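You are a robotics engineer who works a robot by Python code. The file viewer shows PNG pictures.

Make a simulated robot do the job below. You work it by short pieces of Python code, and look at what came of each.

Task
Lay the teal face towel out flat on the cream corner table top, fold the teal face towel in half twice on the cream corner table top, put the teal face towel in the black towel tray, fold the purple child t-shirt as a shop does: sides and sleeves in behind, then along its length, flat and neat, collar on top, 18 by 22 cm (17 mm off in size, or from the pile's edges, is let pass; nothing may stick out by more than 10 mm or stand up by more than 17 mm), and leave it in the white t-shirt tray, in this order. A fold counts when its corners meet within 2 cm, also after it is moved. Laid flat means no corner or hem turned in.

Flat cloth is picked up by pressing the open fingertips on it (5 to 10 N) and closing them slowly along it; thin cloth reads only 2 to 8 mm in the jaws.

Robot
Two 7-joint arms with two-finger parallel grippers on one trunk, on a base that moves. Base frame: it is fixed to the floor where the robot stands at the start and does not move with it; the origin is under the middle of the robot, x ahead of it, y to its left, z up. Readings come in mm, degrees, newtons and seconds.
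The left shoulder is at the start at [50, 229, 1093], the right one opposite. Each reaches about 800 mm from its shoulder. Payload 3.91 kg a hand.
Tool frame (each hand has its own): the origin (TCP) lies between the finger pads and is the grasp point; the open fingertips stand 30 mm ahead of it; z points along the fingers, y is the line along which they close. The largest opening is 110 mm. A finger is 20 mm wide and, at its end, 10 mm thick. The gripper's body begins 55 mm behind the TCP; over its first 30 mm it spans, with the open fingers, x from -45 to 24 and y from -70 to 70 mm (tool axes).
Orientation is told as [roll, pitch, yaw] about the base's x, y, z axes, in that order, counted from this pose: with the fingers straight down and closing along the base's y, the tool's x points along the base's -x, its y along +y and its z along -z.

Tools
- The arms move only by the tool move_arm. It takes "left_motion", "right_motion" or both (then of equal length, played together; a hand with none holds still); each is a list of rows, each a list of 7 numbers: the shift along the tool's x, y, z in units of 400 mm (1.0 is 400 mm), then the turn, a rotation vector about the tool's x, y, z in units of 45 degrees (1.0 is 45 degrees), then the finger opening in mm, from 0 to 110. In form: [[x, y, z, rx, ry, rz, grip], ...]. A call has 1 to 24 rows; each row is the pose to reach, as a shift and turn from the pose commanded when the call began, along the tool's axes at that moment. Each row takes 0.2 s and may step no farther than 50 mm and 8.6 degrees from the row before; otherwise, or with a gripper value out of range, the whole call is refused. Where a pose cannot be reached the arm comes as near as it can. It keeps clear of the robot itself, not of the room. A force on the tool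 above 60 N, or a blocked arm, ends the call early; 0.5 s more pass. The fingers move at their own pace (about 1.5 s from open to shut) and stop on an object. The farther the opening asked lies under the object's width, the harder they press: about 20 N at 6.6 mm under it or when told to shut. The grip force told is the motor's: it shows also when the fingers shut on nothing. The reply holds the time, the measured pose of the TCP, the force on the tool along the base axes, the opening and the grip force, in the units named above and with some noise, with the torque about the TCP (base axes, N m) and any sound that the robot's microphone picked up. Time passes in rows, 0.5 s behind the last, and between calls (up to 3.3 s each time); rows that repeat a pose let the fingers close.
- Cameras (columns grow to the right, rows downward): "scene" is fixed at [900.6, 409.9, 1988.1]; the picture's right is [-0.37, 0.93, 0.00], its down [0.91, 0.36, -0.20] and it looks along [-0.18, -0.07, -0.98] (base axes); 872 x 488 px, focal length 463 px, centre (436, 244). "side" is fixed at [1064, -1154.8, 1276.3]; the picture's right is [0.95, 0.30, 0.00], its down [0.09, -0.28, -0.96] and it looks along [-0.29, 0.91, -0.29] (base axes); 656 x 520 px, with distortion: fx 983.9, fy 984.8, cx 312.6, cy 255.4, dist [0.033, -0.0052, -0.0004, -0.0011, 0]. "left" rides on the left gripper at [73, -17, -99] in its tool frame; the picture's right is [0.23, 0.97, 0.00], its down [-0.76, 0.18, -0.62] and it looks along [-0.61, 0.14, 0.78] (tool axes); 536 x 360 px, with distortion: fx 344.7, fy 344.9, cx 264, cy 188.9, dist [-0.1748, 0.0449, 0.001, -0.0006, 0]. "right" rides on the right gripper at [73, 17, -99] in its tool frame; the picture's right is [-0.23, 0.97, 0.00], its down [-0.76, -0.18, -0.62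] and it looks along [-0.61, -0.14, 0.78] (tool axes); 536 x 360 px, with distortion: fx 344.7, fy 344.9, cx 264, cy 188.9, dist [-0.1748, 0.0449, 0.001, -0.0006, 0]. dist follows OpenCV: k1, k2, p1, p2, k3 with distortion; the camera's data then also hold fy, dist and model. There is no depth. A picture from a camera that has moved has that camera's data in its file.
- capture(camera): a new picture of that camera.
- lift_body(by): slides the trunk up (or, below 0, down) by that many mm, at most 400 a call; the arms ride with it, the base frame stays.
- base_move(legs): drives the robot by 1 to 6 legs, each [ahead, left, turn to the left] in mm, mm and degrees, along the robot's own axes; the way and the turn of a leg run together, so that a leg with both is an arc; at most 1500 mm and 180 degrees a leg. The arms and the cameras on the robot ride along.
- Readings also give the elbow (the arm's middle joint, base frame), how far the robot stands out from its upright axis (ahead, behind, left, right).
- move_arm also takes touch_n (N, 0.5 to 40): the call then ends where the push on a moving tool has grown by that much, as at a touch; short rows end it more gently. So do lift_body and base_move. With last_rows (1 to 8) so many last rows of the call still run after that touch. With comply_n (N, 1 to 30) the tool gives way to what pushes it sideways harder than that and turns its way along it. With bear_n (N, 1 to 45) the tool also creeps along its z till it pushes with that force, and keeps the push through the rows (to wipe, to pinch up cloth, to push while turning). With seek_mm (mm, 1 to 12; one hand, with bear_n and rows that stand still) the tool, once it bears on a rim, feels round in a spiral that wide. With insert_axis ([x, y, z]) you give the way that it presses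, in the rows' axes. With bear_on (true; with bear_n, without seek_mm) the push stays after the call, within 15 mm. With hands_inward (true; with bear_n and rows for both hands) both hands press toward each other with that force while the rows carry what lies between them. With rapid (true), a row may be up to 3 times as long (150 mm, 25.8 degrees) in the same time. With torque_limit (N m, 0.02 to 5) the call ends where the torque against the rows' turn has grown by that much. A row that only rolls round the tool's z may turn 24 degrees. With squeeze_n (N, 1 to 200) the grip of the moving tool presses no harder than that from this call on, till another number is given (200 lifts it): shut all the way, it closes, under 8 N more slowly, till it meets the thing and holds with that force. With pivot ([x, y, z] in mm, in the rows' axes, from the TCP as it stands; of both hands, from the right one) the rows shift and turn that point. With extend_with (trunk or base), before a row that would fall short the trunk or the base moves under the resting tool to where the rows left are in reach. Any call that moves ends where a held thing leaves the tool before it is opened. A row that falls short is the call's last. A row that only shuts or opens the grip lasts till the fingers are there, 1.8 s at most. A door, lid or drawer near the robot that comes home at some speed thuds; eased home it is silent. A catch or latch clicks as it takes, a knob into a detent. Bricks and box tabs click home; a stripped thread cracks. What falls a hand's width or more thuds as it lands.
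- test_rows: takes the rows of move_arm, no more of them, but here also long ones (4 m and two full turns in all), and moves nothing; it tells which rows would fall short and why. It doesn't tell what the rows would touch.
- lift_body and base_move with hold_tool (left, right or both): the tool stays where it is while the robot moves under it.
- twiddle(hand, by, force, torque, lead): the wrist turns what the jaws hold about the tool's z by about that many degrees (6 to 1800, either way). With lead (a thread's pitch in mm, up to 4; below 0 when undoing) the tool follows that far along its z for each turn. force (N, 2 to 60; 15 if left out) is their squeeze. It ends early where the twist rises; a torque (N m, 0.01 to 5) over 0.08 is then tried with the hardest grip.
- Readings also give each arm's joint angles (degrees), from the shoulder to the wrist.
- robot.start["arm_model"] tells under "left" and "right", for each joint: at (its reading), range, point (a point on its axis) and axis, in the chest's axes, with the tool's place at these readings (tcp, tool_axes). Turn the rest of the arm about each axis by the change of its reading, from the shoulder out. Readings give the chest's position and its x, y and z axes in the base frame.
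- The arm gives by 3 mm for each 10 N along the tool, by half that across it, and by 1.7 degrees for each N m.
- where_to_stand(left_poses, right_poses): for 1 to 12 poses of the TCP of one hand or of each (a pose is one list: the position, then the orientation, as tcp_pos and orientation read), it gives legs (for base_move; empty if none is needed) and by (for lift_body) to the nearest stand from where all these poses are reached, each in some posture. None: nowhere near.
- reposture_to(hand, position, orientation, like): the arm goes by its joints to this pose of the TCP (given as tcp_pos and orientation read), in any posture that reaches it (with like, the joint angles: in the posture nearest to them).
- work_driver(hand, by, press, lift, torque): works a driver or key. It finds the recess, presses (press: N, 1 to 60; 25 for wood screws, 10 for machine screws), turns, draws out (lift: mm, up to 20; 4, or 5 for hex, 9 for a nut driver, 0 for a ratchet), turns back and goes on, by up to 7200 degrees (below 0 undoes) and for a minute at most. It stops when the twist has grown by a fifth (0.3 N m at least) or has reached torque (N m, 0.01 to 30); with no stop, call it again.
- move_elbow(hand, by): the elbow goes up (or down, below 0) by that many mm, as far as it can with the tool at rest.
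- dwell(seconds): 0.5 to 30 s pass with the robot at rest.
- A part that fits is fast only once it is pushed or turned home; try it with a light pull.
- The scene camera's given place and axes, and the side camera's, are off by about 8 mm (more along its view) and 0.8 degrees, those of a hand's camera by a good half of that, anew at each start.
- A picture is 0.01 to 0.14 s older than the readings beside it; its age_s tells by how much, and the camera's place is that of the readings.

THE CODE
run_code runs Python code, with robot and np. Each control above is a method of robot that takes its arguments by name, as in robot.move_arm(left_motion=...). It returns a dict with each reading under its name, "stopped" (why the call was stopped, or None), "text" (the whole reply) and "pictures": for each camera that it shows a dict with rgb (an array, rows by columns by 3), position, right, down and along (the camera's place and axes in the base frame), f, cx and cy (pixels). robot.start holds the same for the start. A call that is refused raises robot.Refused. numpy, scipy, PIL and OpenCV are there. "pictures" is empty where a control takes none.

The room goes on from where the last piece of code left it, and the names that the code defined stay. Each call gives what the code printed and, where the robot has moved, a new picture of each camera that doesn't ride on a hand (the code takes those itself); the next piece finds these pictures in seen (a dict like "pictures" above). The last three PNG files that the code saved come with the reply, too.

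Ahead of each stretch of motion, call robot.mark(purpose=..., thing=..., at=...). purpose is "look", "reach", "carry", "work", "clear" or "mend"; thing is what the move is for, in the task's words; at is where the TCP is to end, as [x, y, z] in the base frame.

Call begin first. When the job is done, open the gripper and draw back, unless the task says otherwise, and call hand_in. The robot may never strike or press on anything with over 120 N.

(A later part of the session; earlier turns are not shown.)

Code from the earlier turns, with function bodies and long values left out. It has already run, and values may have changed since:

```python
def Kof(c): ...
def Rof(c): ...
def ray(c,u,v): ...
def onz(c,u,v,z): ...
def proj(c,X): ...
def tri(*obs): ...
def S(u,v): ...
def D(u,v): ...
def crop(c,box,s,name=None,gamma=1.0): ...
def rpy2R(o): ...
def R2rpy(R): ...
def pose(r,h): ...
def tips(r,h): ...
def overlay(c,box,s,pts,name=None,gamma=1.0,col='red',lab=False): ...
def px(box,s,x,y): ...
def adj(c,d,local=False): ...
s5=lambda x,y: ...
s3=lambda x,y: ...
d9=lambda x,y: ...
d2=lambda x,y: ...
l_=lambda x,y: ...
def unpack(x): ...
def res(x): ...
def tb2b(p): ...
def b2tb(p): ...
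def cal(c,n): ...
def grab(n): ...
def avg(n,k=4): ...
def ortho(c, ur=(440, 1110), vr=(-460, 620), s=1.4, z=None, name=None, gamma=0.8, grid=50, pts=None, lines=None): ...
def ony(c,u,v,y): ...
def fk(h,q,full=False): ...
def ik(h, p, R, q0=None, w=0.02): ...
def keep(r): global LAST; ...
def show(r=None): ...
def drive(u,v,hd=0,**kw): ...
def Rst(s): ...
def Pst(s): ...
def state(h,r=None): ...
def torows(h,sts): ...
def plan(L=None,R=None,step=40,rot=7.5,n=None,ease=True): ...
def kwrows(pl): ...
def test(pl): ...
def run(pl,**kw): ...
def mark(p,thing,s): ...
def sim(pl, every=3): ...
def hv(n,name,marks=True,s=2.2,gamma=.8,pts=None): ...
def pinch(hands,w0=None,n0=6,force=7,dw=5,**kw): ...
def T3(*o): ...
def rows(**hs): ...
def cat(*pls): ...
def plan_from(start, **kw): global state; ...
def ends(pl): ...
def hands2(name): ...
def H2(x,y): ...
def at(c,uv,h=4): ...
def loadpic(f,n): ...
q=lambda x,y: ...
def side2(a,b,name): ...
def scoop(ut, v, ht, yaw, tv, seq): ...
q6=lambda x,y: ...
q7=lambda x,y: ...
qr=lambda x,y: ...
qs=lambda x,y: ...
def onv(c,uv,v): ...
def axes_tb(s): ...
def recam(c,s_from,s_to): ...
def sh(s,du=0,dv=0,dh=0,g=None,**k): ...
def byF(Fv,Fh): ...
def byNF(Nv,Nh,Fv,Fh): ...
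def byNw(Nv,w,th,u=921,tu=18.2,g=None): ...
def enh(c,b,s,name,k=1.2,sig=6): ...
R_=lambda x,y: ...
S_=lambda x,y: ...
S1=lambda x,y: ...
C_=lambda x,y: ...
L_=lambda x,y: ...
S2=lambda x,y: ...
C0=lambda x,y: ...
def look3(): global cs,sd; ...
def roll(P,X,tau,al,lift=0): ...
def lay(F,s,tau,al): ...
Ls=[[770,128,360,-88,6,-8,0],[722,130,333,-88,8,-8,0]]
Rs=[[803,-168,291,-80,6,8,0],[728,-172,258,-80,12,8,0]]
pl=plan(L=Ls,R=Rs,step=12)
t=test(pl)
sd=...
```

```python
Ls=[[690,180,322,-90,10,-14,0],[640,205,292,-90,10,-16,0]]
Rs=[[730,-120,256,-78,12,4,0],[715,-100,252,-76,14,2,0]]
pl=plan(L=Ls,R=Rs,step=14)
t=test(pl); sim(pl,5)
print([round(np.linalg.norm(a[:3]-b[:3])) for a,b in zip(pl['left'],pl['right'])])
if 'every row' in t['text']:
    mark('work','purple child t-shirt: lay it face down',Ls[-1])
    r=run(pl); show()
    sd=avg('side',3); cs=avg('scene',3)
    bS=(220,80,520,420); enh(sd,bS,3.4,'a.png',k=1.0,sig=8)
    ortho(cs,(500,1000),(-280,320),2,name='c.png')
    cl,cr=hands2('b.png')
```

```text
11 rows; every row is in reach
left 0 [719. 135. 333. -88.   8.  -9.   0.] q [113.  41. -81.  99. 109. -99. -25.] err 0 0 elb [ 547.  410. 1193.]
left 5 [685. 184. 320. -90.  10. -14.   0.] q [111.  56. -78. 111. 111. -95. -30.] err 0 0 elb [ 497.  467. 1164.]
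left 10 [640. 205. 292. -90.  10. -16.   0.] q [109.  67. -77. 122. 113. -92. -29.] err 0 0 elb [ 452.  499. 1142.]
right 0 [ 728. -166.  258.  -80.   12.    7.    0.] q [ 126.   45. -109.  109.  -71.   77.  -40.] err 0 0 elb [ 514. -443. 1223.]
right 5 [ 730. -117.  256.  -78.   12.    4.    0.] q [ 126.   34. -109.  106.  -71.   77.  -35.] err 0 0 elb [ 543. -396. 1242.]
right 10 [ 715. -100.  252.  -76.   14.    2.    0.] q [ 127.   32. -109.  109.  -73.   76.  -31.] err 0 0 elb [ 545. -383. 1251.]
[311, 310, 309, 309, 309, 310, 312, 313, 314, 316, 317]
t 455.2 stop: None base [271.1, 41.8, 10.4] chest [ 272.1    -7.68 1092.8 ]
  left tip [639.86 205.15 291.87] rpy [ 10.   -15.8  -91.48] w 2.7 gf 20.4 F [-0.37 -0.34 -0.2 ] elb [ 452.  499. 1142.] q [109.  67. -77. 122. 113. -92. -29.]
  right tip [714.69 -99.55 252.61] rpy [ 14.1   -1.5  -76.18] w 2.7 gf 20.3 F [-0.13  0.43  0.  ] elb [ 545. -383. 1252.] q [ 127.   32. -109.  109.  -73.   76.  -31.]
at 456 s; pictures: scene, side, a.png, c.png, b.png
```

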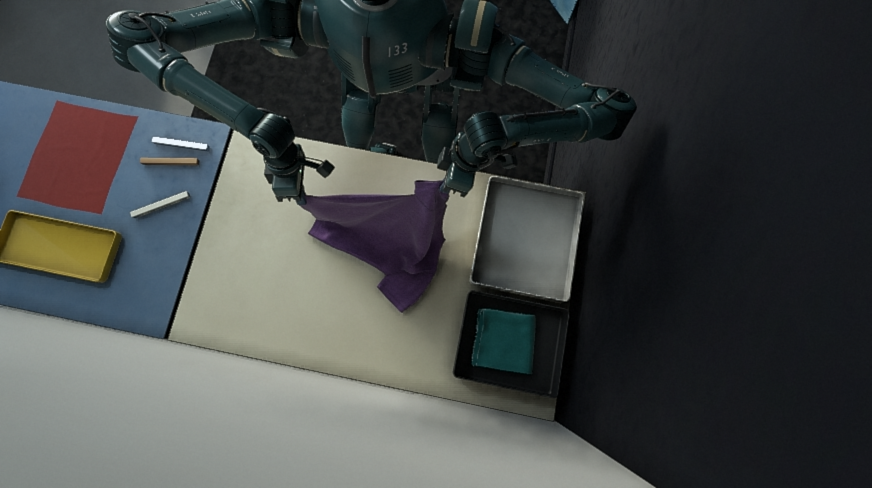

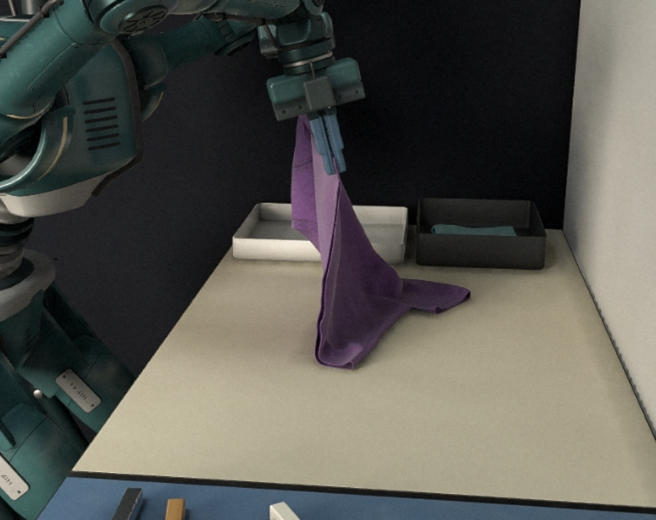

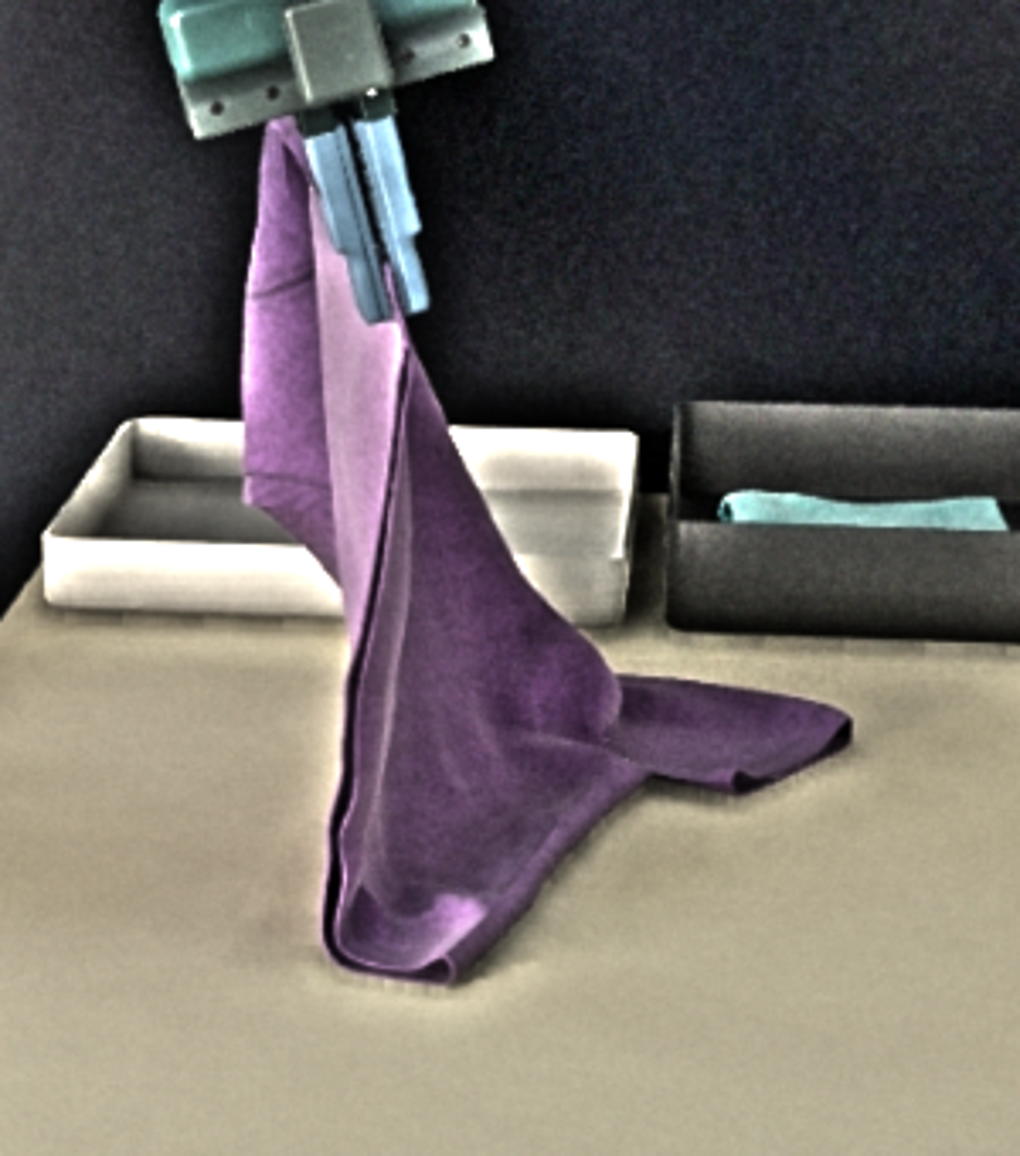

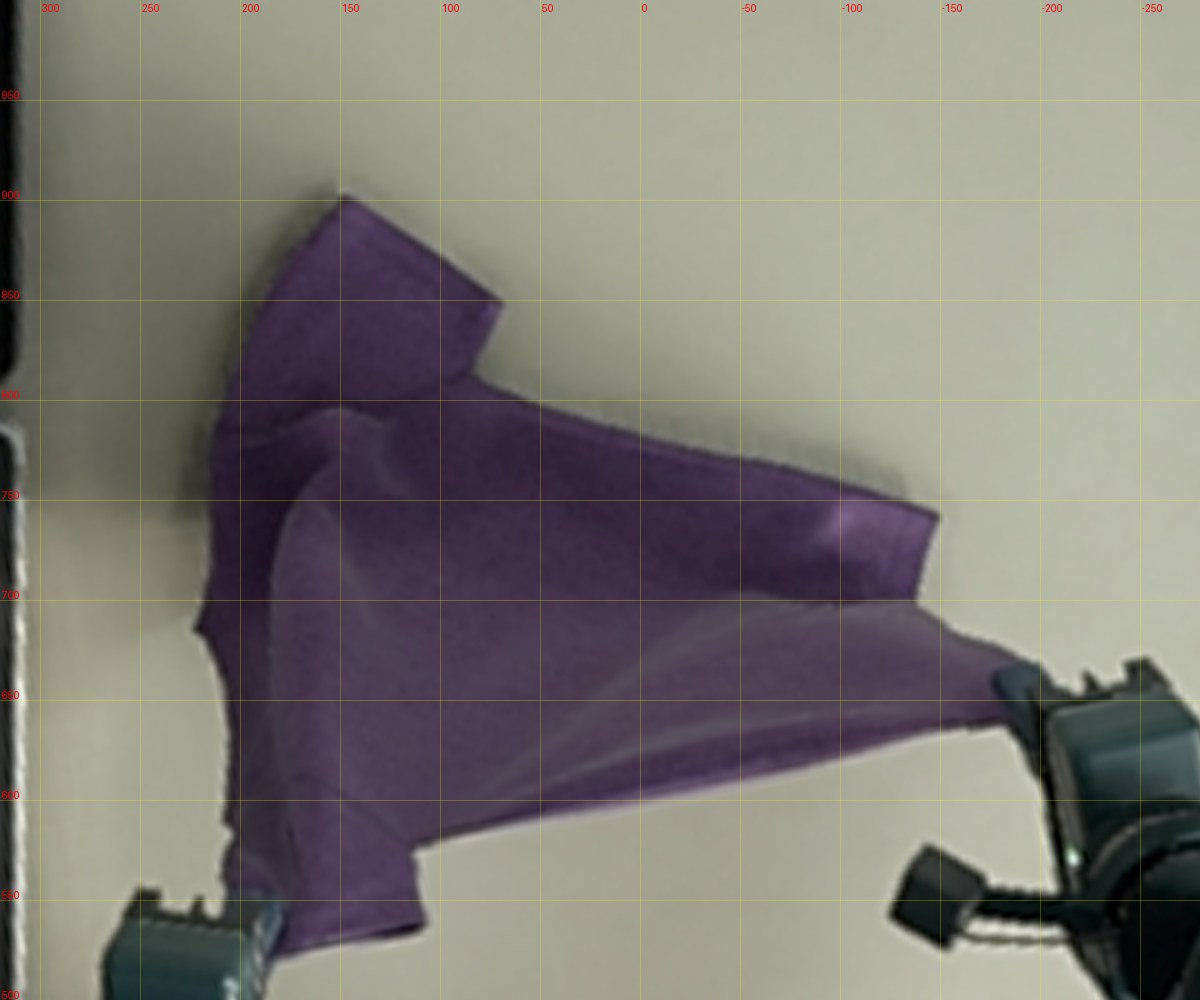

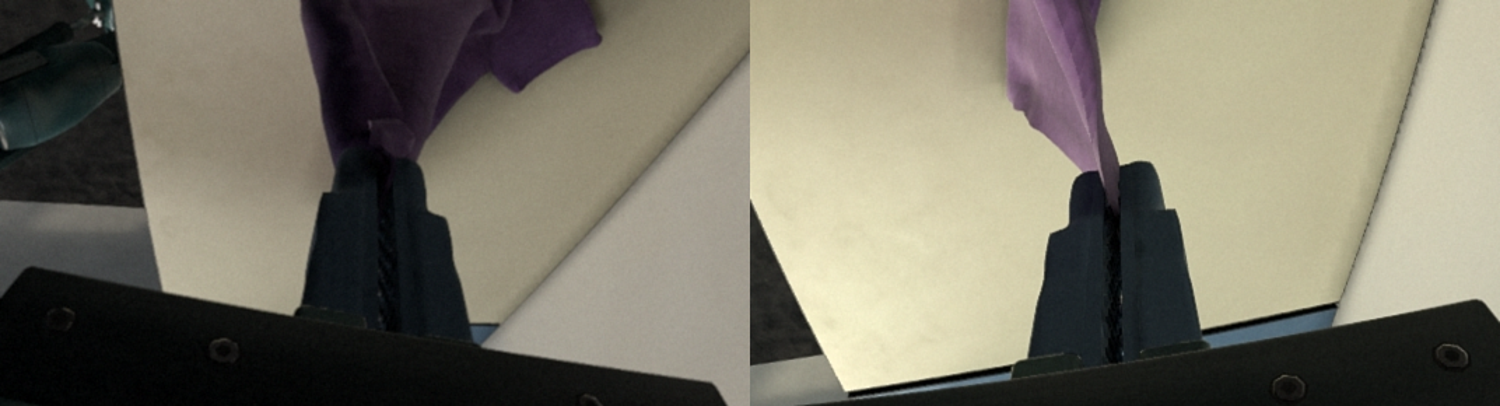

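```python
Ls=[[612,205,262,-92,2,-14,0],[580,198,225,-94,-5,-10,0]]
Rs=[[680,-98,246,-82,12,2,0],[640,-102,228,-88,10,2,0]]
pl=plan(L=Ls,R=Rs,step=14)
t=test(pl); sim(pl,5)
print([round(np.linalg.norm(a[:3]-b[:3])) for a,b in zip(pl['left'],pl['right'])])
if 'every row' in t['text']:
    mark('work','purple child t-shirt: lay it face down',Ls[-1])
    r=run(pl); show()
    sd=avg('side',3); cs=avg('scene',3)
    bS=(180,100,500,420); enh(sd,bS,3.4,'a.png',k=1.0,sig=8)
    ortho(cs,(450,950),(-280,320),2,name='c.png')
    cl,cr=hands2('b.png')
```

```text
8 rows; every row is in reach
left 0 [635. 205. 287. -90.   8. -16.   0.] q [108.  67. -77. 123. 114. -93. -29.] err 0 0 elb [ 453.  499. 1141.]
left 5 [592. 202. 239. -93.  -3. -12.   0.] q [105.  67. -81. 128. 117. -95. -28.] err 0 0 elb [ 457.  498. 1132.]
left 7 [580. 198. 225. -94.  -5. -10.   0.] q [104.  66. -82. 129. 116. -95. -27.] err 0 0 elb [ 463.  496. 1130.]
right 0 [709. -99. 252. -77.  14.   2.   0.] q [ 127.   32. -109.  110.  -73.   76.  -29.] err 0 0 elb [ 544. -384. 1253.]
right 5 [ 655. -100.  236.  -86.   11.    2.    0.] q [ 129.   34. -109.  120.  -70.   75.  -14.] err 0 0 elb [ 534. -393. 1257.]
right 7 [ 640. -102.  228.  -88.   10.    2.    0.] q [ 130.   35. -110.  123.  -70.   74.  -10.] err 0 0 elb [ 532. -397. 1257.]
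[315, 313, 312, 311, 309, 308, 307, 306]
t 457.8 stop: None base [271.1, 41.8, 10.4] chest [ 272.29   -7.72 1091.7 ]
  left tip [580.84 198.35 225.47] rpy [ -4.4  -10.3  -93.78] w 2.7 gf 19.8 F [-0.3   0.05 -0.2 ] elb [ 463.  495. 1132.] q [105.  66. -83. 129. 117. -94. -27.]
  right tip [ 640.13 -102.05  228.38] rpy [ 10.1    1.6  -87.98] w 2.7 gf 19.8 F [-0.3   0.56 -0.1 ] elb [ 532. -396. 1257.] q [ 130.   35. -110.  123.  -70.   74.  -10.]
at 459 s; pictures: scene, side, a.png, c.png, b.png
```

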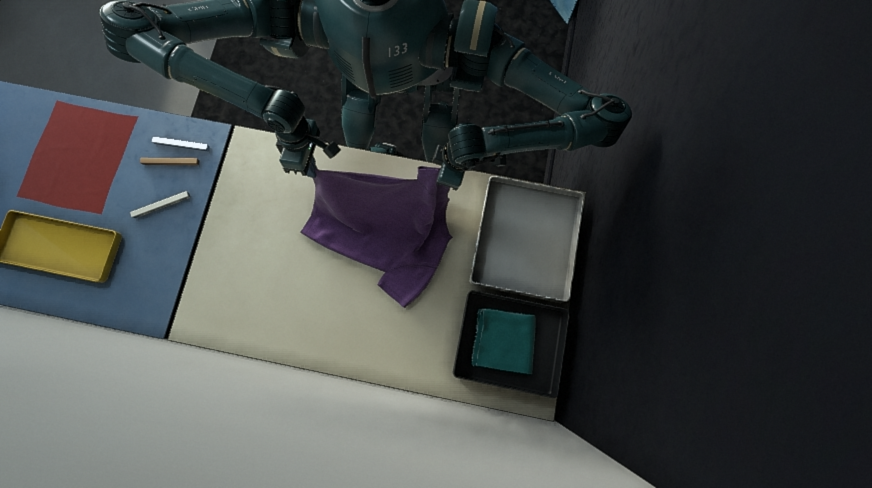

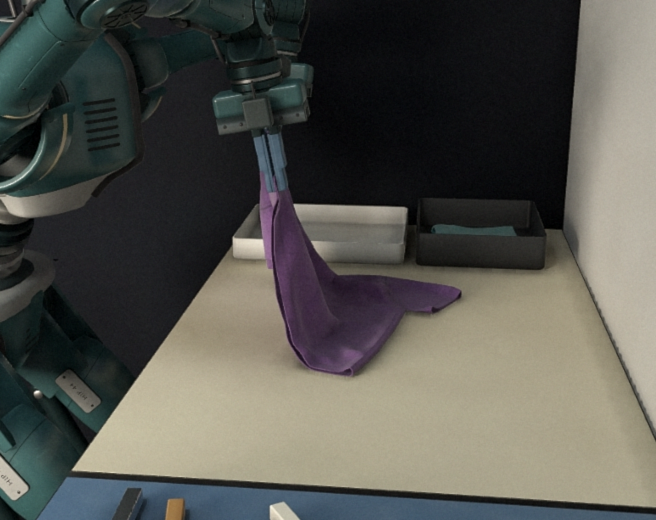

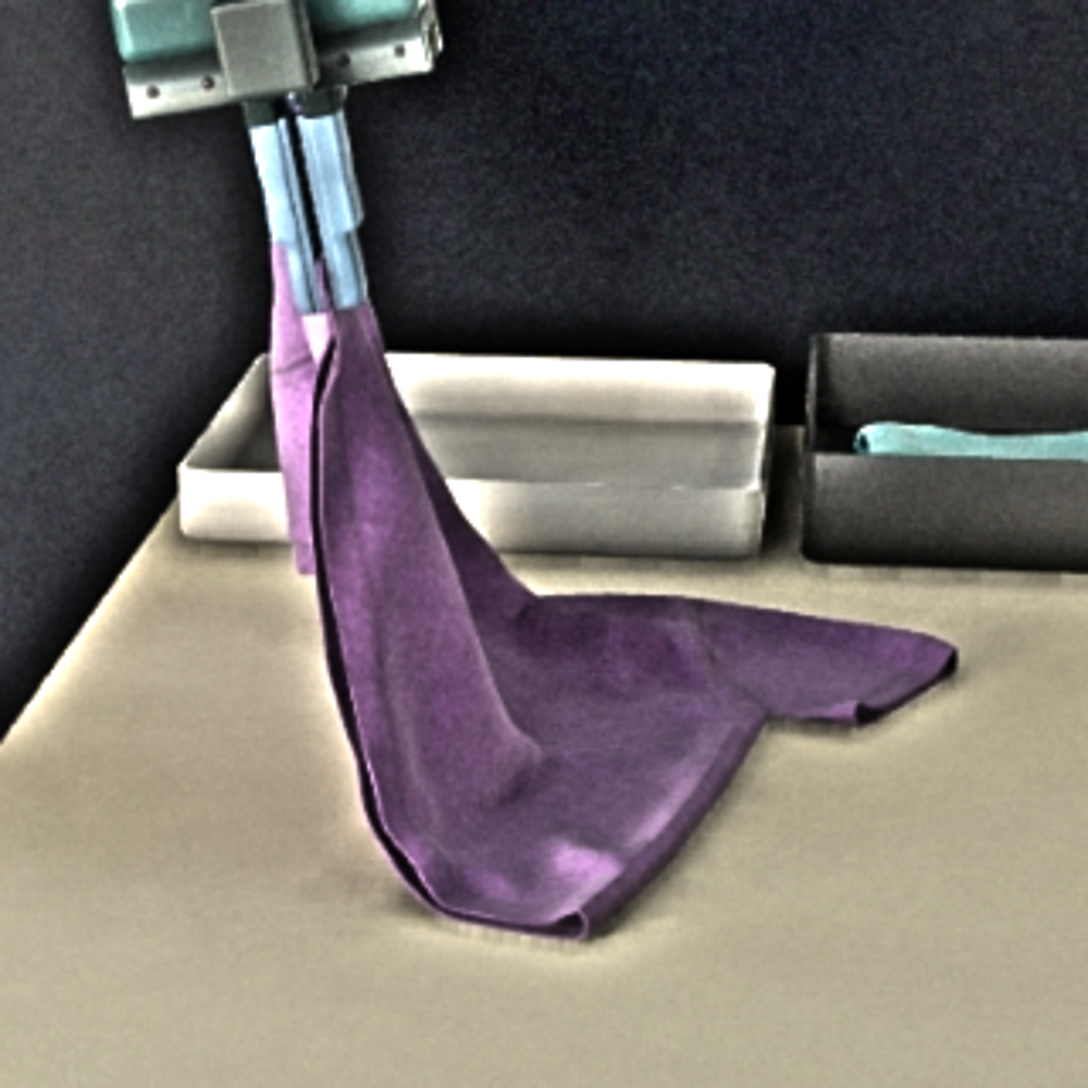

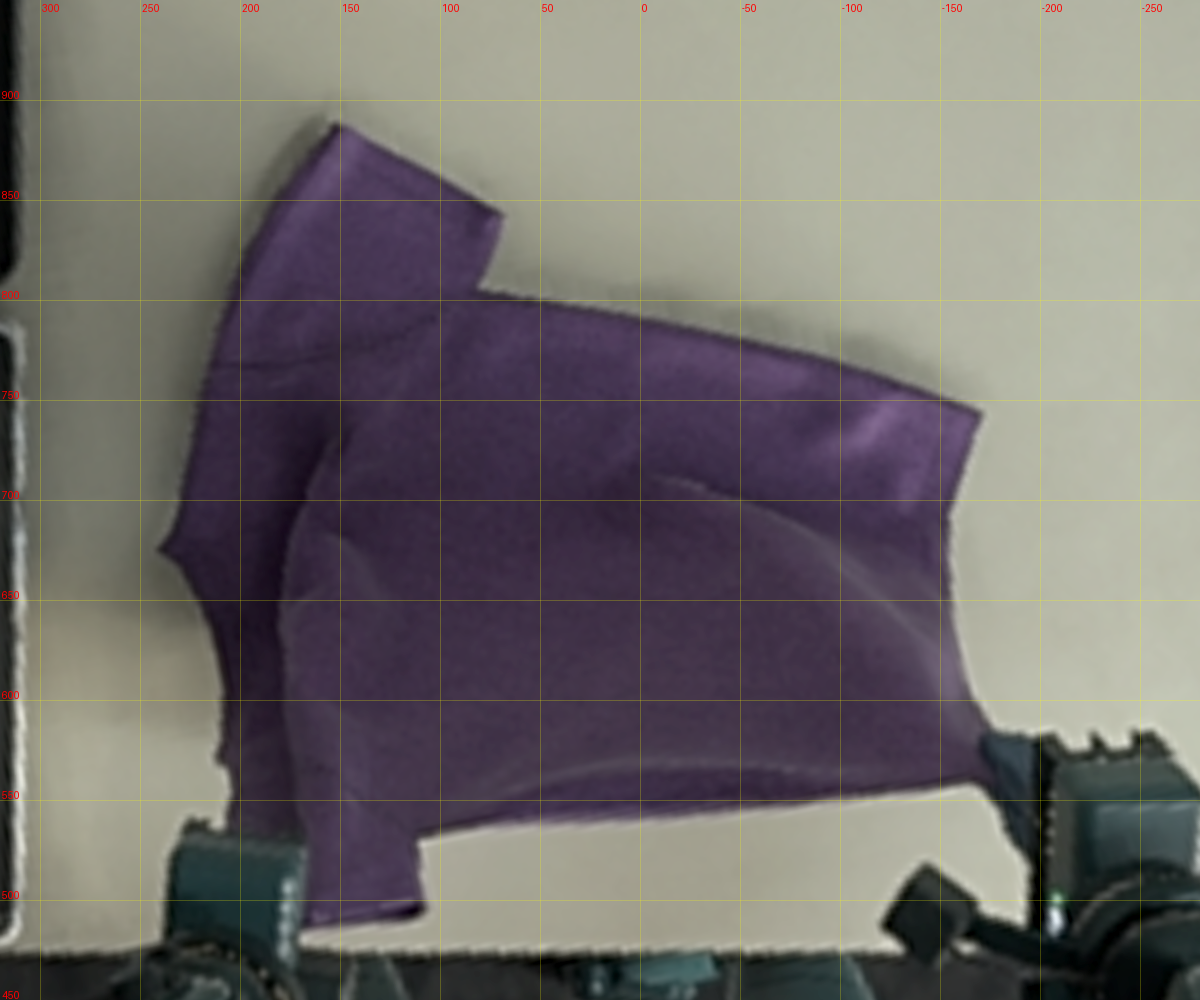

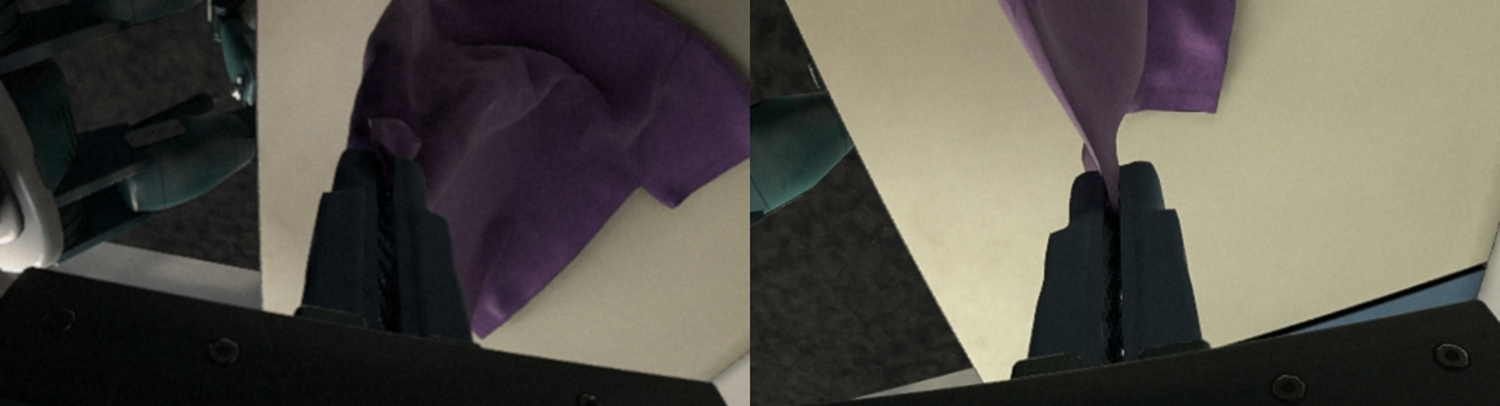

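```python
Ls=[[530,195,165,-95,-14,-6,0],[490,197,104,-96,-24,-4,0]]
Rs=[[562,-116,138,-94,-6,2,0],[502,-122,68,-96,-24,2,0]]
pl=plan(L=Ls,R=Rs,step=16)
t=test(pl); sim(pl,5)
print([round(np.linalg.norm(a[:3]-b[:3])) for a,b in zip(pl['left'],pl['right'])])
if 'every row' in t['text']:
    mark('work','purple child t-shirt: lay it face down',Rs[-1])
    r=run(pl); show()
    sd=avg('side',3); cs=avg('scene',3)
    bS=(120,160,480,420); enh(sd,bS,3.6,'a.png',k=1.0,sig=8)
    ortho(cs,(430,930),(-280,320),2,name='c.png')
    cl,cr=hands2('b.png')
```

```text
14 rows; every row is in reach
left 0 [577. 198. 222. -94.  -6. -10.   0.] q [105.  65. -83. 130. 117. -94. -27.] err 0 0 elb [ 463.  495. 1131.]
left 5 [543. 195. 182. -95. -11.  -7.   0.] q [101.  65. -87. 135. 115. -93. -24.] err 0 0 elb [ 466.  495. 1120.]
left 10 [508. 196. 132. -96. -19.  -5.   0.] q [ 94.  65. -93. 138. 111. -90. -23.] err 0 0 elb [ 471.  494. 1101.]
left 13 [490. 197. 104. -96. -24.  -4.   0.] q [ 89.  64. -97. 137. 109. -89. -24.] err 0 0 elb [ 474.  492. 1088.]
right 0 [ 635. -103.  222.  -89.    9.    2.    0.] q [ 129.   35. -110.  124.  -70.   74.   -9.] err 0 0 elb [ 532. -398. 1255.]
right 5 [ 582. -113.  161.  -93.   -1.    2.    0.] q [ 124.   36. -114.  130.  -69.   69.   -2.] err 0 0 elb [ 545. -404. 1229.]
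right 10 [ 528. -120.   99.  -95.  -15.    2.    0.] q [ 114.   36. -120.  132.  -68.   65.   -2.] err 0 0 elb [ 567. -403. 1188.]
right 13 [ 502. -122.   68.  -96.  -24.    2.    0.] q [ 107.   35. -122.  129.  -66.   64.   -4.] err 0 0 elb [ 579. -399. 1159.]
[307, 307, 308, 309, 310, 312, 313, 314, 315, 317, 318, 319, 321, 321]
t 461.7 stop: None base [271.1, 41.8, 10.4] chest [ 272.31   -7.62 1093.1 ]
  left tip [490.03 195.97 103.38] rpy [-23.1   -6.4  -94.58] w 2.7 gf 19.7 F [-0.53 -0.11 -0.3 ] elb [ 474.  492. 1089.] q [ 89.  64. -97. 138. 108. -88. -24.]
  right tip [ 501.59 -122.02   67.46] rpy [-24.3   -0.5  -95.58] w 2.7 gf 20.1 F [-0.04  0.31  0.2 ] elb [ 579. -400. 1156.] q [ 106.   35. -122.  129.  -67.   64.   -4.]
at 462 s; pictures: scene, side, a.png, c.png, b.png
```

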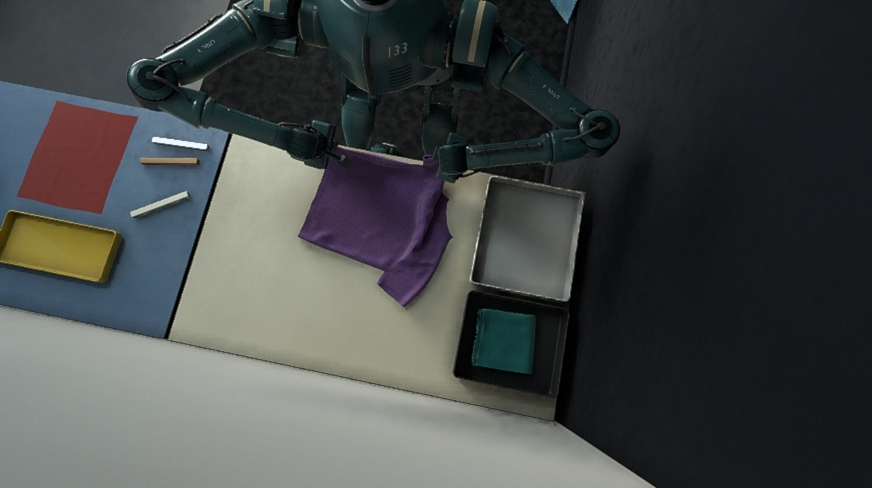

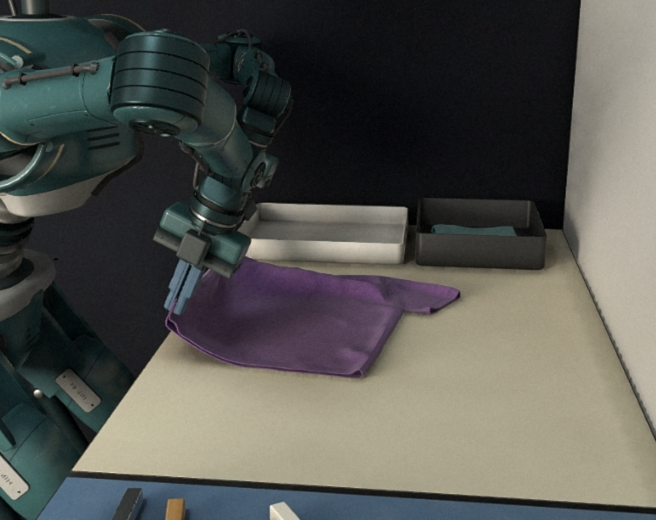

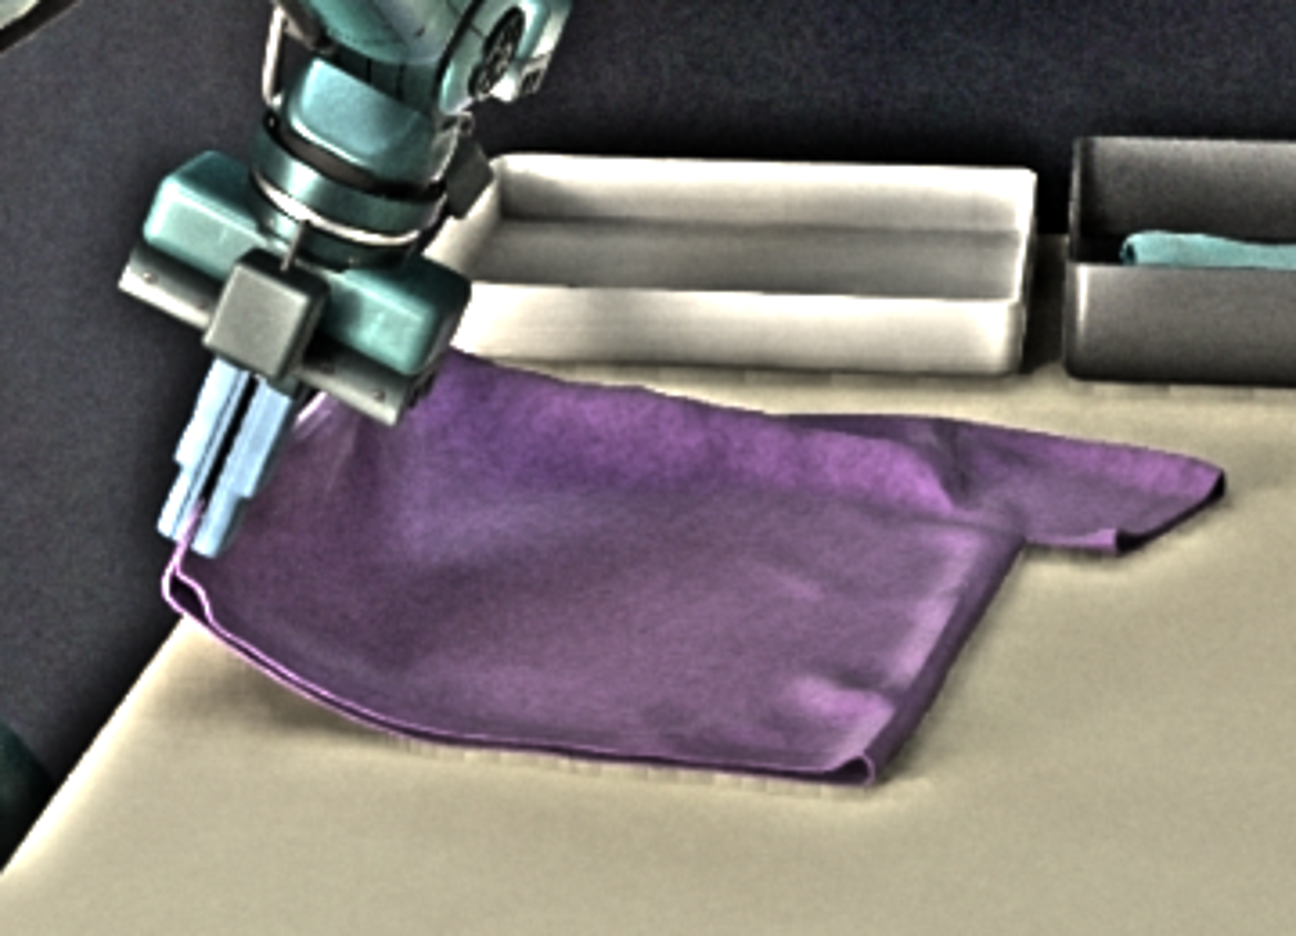

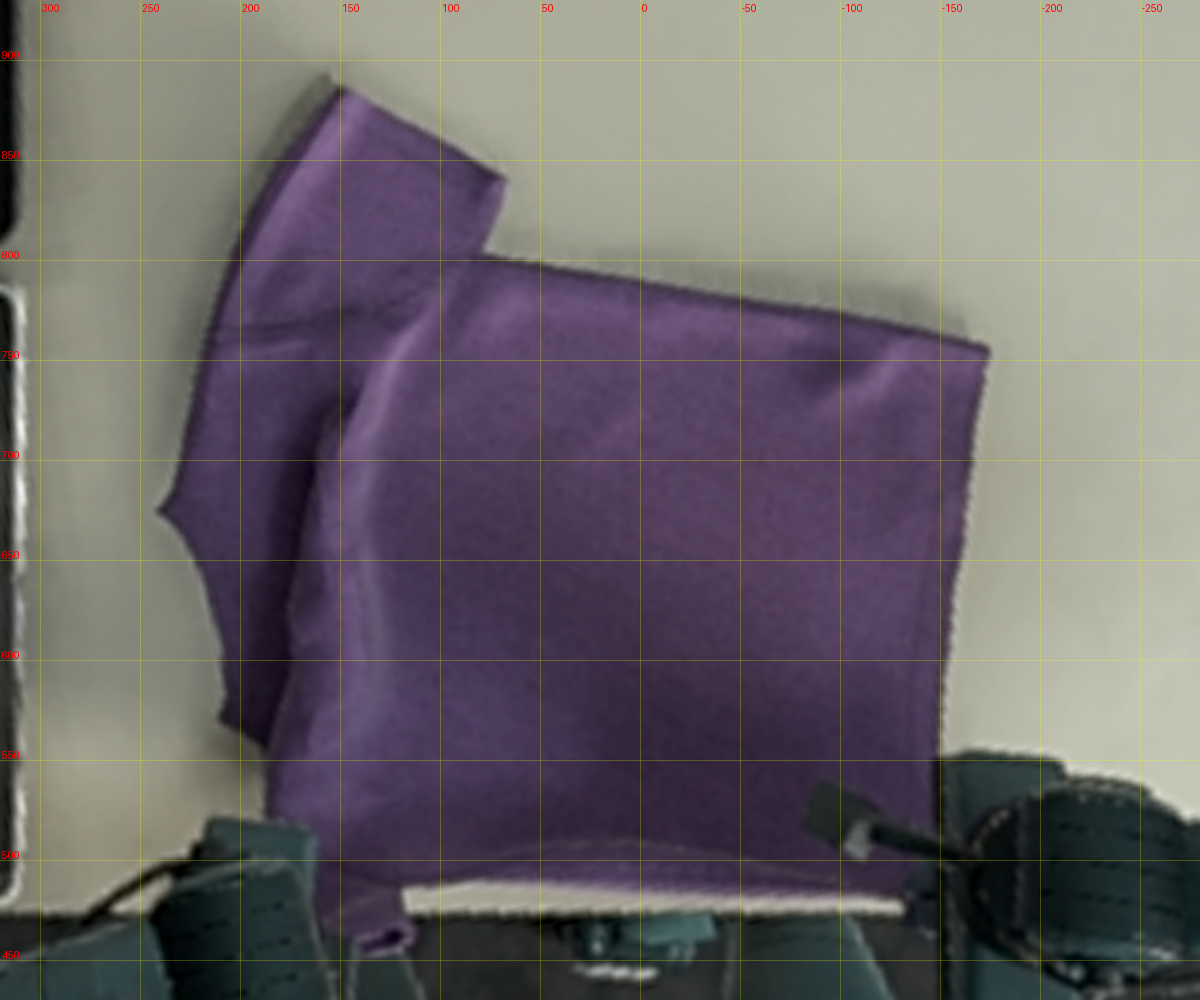

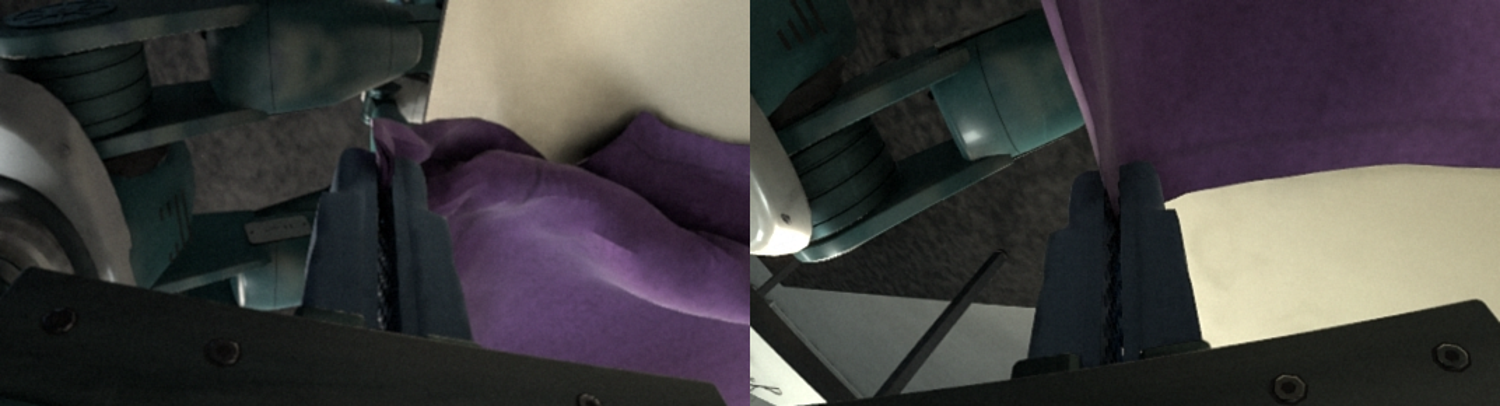

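```python
Ls=[[493,112,118,-85,-24,0,0]]
Rs=[[538,-201,52,-84,-24,2,0]]
pl=plan(L=Ls,R=Rs,step=10)
t=test(pl); sim(pl,5)
print([round(np.linalg.norm(a[:3]-b[:3])) for a,b in zip(pl['left'],pl['right'])])
if 'every row' in t['text']:
    mark('work','purple child t-shirt: pull the ridge flat',Rs[-1])
    r=run(pl); show()
    sd=avg('side',3); cs=avg('scene',3)
    bS=(120,160,480,420); enh(sd,bS,3.6,'a.png',k=1.0,sig=8)
    ortho(cs,(430,930),(-300,300),2,name='c.png')
    cl,cr=hands2('b.png')
```

```text
10 rows; every row is in reach
left 0 [490. 191. 104. -95. -24.  -4.   0.] q [ 90.  63. -97. 138. 108. -88. -22.] err 0 0 elb [ 480.  489. 1089.]
left 5 [492. 145. 112. -89. -24.  -2.   0.] q [ 91.  50. -96. 135. 110. -86.  -6.] err 0 0 elb [ 536.  447. 1095.]
left 9 [493. 112. 118. -85. -24.   0.   0.] q [ 92.  41. -96. 132. 112. -85.   4.] err 0 0 elb [ 568.  411. 1100.]
right 0 [ 504. -126.   67.  -95.  -24.    2.    0.] q [ 106.   36. -122.  129.  -67.   65.   -6.] err 0 0 elb [ 577. -404. 1154.]
right 5 [ 524. -170.   58.  -89.  -24.    2.    0.] q [ 106.   44. -125.  127.  -69.   69.  -21.] err 0 0 elb [ 550. -441. 1146.]
right 9 [ 538. -201.   52.  -84.  -24.    2.    0.] q [ 106.   50. -126.  125.  -70.   71.  -32.] err 0 0 elb [ 531. -462. 1141.]
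[320, 320, 320, 321, 321, 321, 322, 322, 323, 323]
t 464.8 stop: None base [271.1, 41.8, 10.4] chest [ 272.13   -7.48 1093.4 ]
  left tip [493.26 112.27 117.78] rpy [-24.3    2.2  -85.18] w 2.7 gf 19.7 F [-0.71  0.03 -0.5 ] elb [ 568.  411. 1097.] q [ 91.  41. -95. 132. 112. -86.   4.]
  right tip [ 538.42 -201.16   52.13] rpy [-23.8    4.3  -85.28] w 2.7 gf 20.0 F [-0.17  0.74  0.1 ] elb [ 528. -466. 1132.] q [ 104.   51. -123.  125.  -72.   73.  -31.]
at 465 s; pictures: scene, side, a.png, c.png, b.png
```

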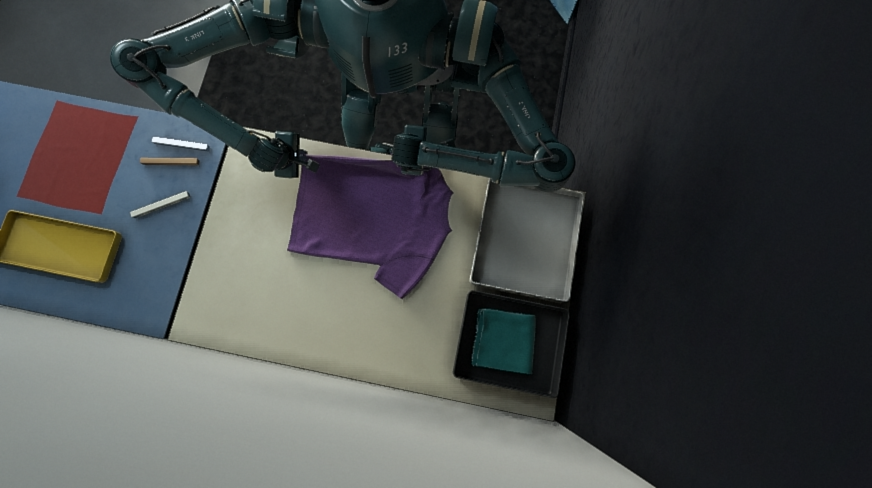

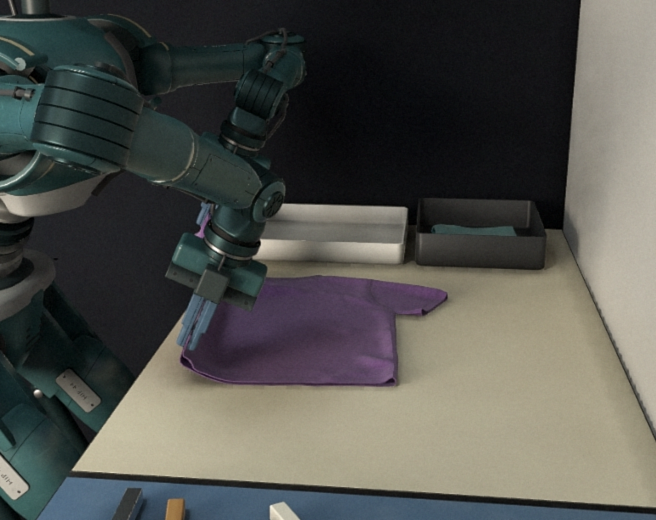

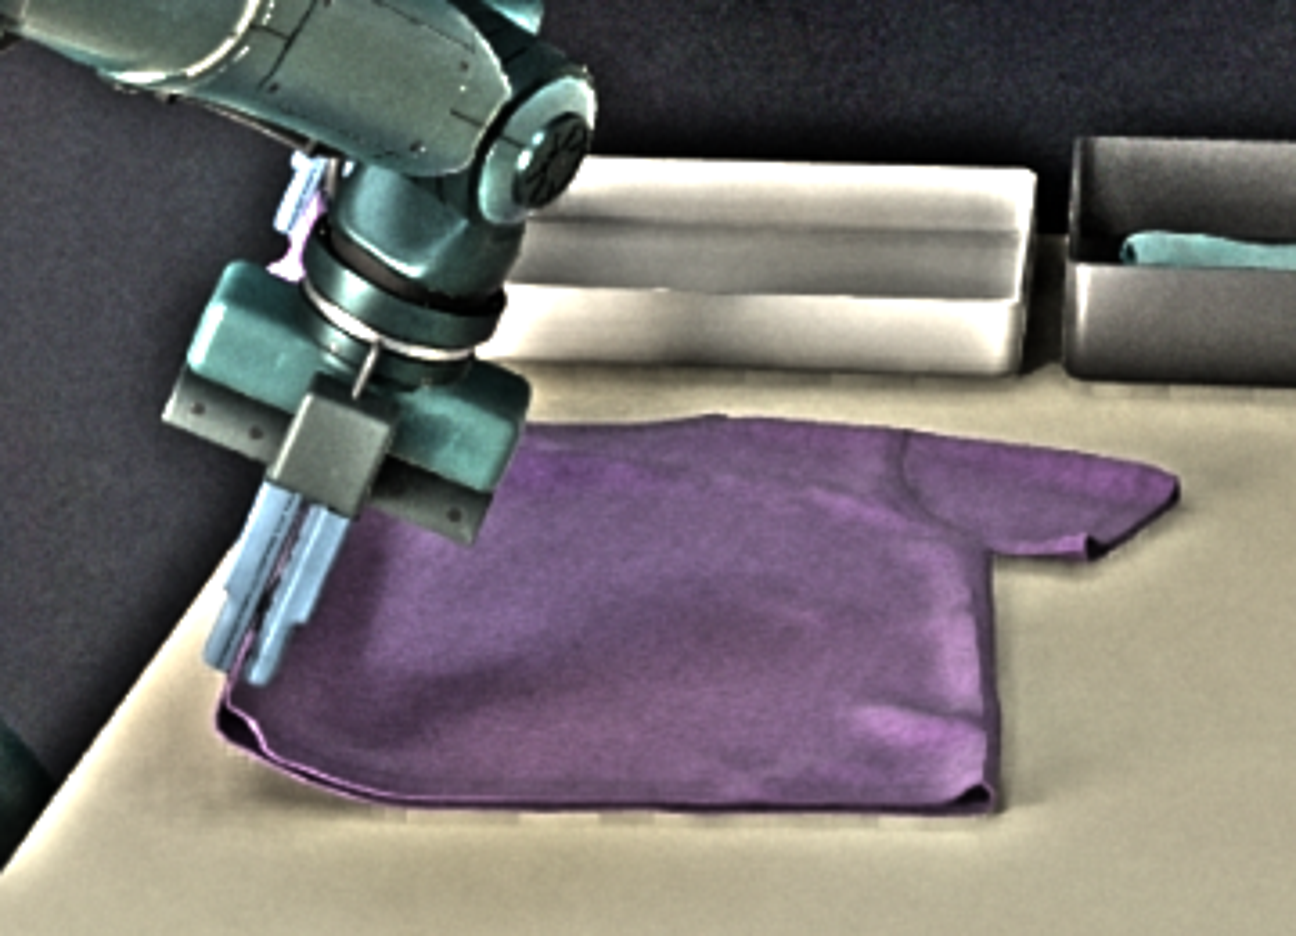

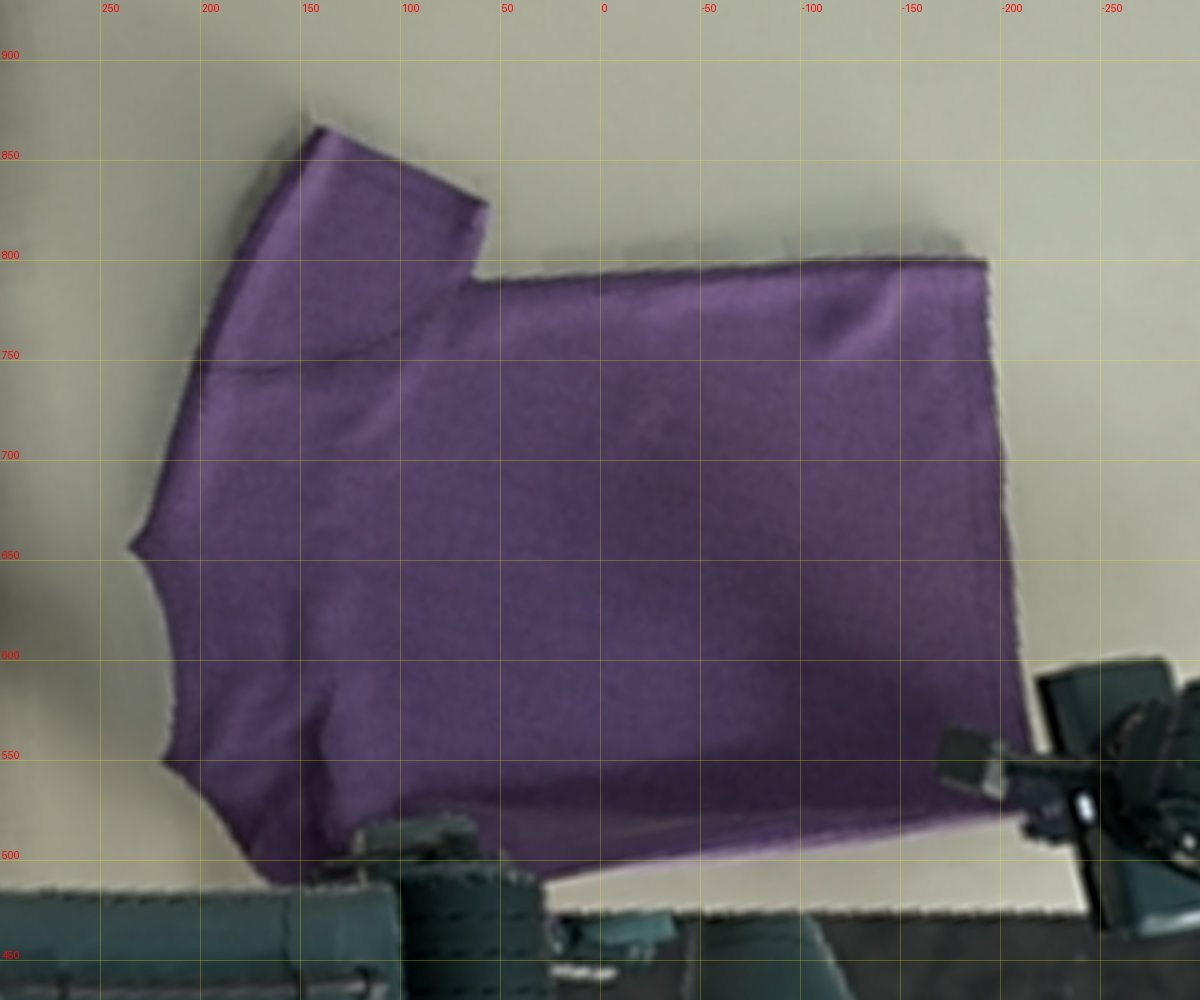

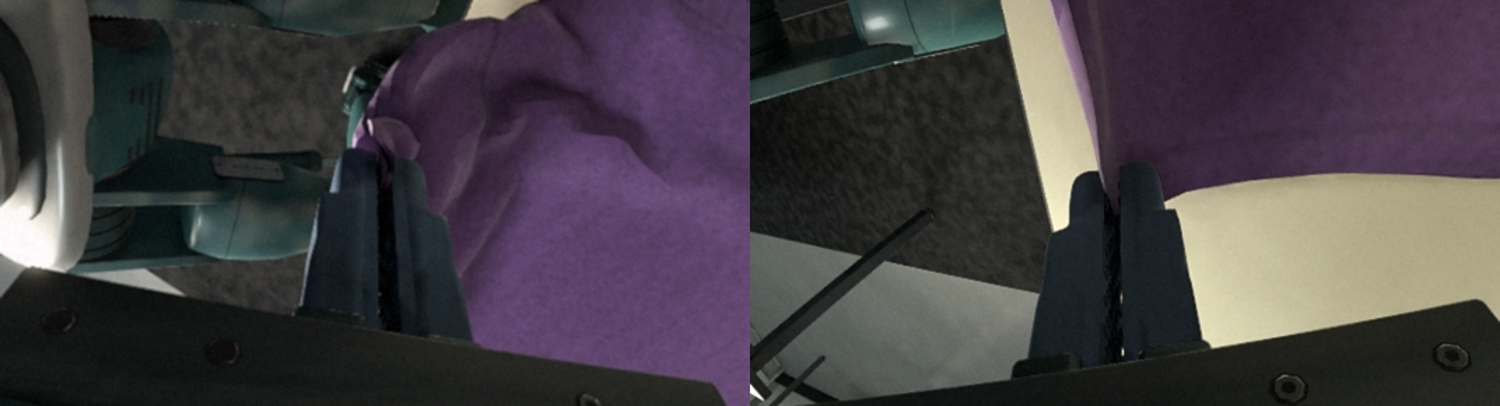

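```python
Ls=[[540,114,106,-85,-30,0,0],[590,117,72,-85,-38,0,0],[624,120,26,-85,-44,0,0]]
Rs=[[553,-200,48,-85,-30,0,0],[570,-199,38,-85,-38,0,0],[584,-199,27,-85,-44,0,0]]
pl=plan(L=Ls,R=Rs,step=16)
t=test(pl); sim(pl,5)
print([round(np.linalg.norm(a[:3]-b[:3])) for a,b in zip(pl['left'],pl['right'])])
if 'every row' in t['text']:
    mark('work','purple child t-shirt: fold the near side in',Ls[-1])
    r=run(pl); show()
    sd=avg('side',3); cs=avg('scene',3)
    bS=(120,160,480,420); enh(sd,bS,3.6,'a.png',k=1.0,sig=8)
    ortho(cs,(430,930),(-300,300),2,name='c.png')
    cl,cr=hands2('b.png')
```

```text
13 rows; every row is in reach
left 0 [500. 112. 117. -85. -25.   0.   0.] q [ 91.  41. -95. 130. 113. -87.   2.] err 0 0 elb [ 568.  411. 1095.]
left 5 [565. 115.  93. -85. -34.   0.   0.] q [ 86.  37. -97. 110. 116. -93. -13.] err 0 0 elb [ 580.  393. 1075.]
left 10 [613. 119.  44. -85. -42.   0.   0.] q [ 80.  30. -99.  87. 117. -98. -28.] err 0 0 elb [ 596.  358. 1042.]
left 12 [624. 120.  26. -85. -44.   0.   0.] q [  78.   27. -100.   81.  117. -100.  -32.] err 0 0 elb [ 600.  346. 1031.]
right 0 [ 541. -201.   52.  -85.  -25.    2.    0.] q [ 103.   50. -123.  124.  -71.   74.  -32.] err 0 0 elb [ 532. -462. 1131.]
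right 5 [ 561. -199.   44.  -85.  -34.    0.    0.] q [  99.   43. -122.  111.  -62.   80.  -39.] err 0 0 elb [ 558. -437. 1119.]
right 10 [ 579. -199.   31.  -85.  -42.    0.    0.] q [  94.   38. -121.   98.  -56.   86.  -46.] err 0 0 elb [ 577. -414. 1099.]
right 12 [ 584. -199.   27.  -85.  -44.    0.    0.] q [  92.   37. -121.   95.  -55.   88.  -48.] err 0 0 elb [ 582. -408. 1093.]
[323, 321, 320, 320, 319, 319, 318, 318, 319, 319, 320, 321, 321]
t 468.0 stop: None base [271.1, 41.8, 10.4] chest [ 272.13   -7.48 1092.4 ]
  left tip [623.84 119.75  26.37] rpy [-43.5    3.3  -86.38] w 2.7 gf 19.6 F [-0.48 -0.42 -0.3 ] elb [ 598.  347. 1030.] q [  78.   27. -100.   81.  117. -100.  -31.]
  right tip [ 583.32 -198.32   27.58] rpy [-43.5    3.6  -86.08] w 2.7 gf 20.4 F [-0.68 -0.38  0.5 ] elb [ 580. -409. 1093.] q [  92.   37. -121.   95.  -55.   88.  -48.]
at 468 s; pictures: scene, side, a.png, c.png, b.png
```

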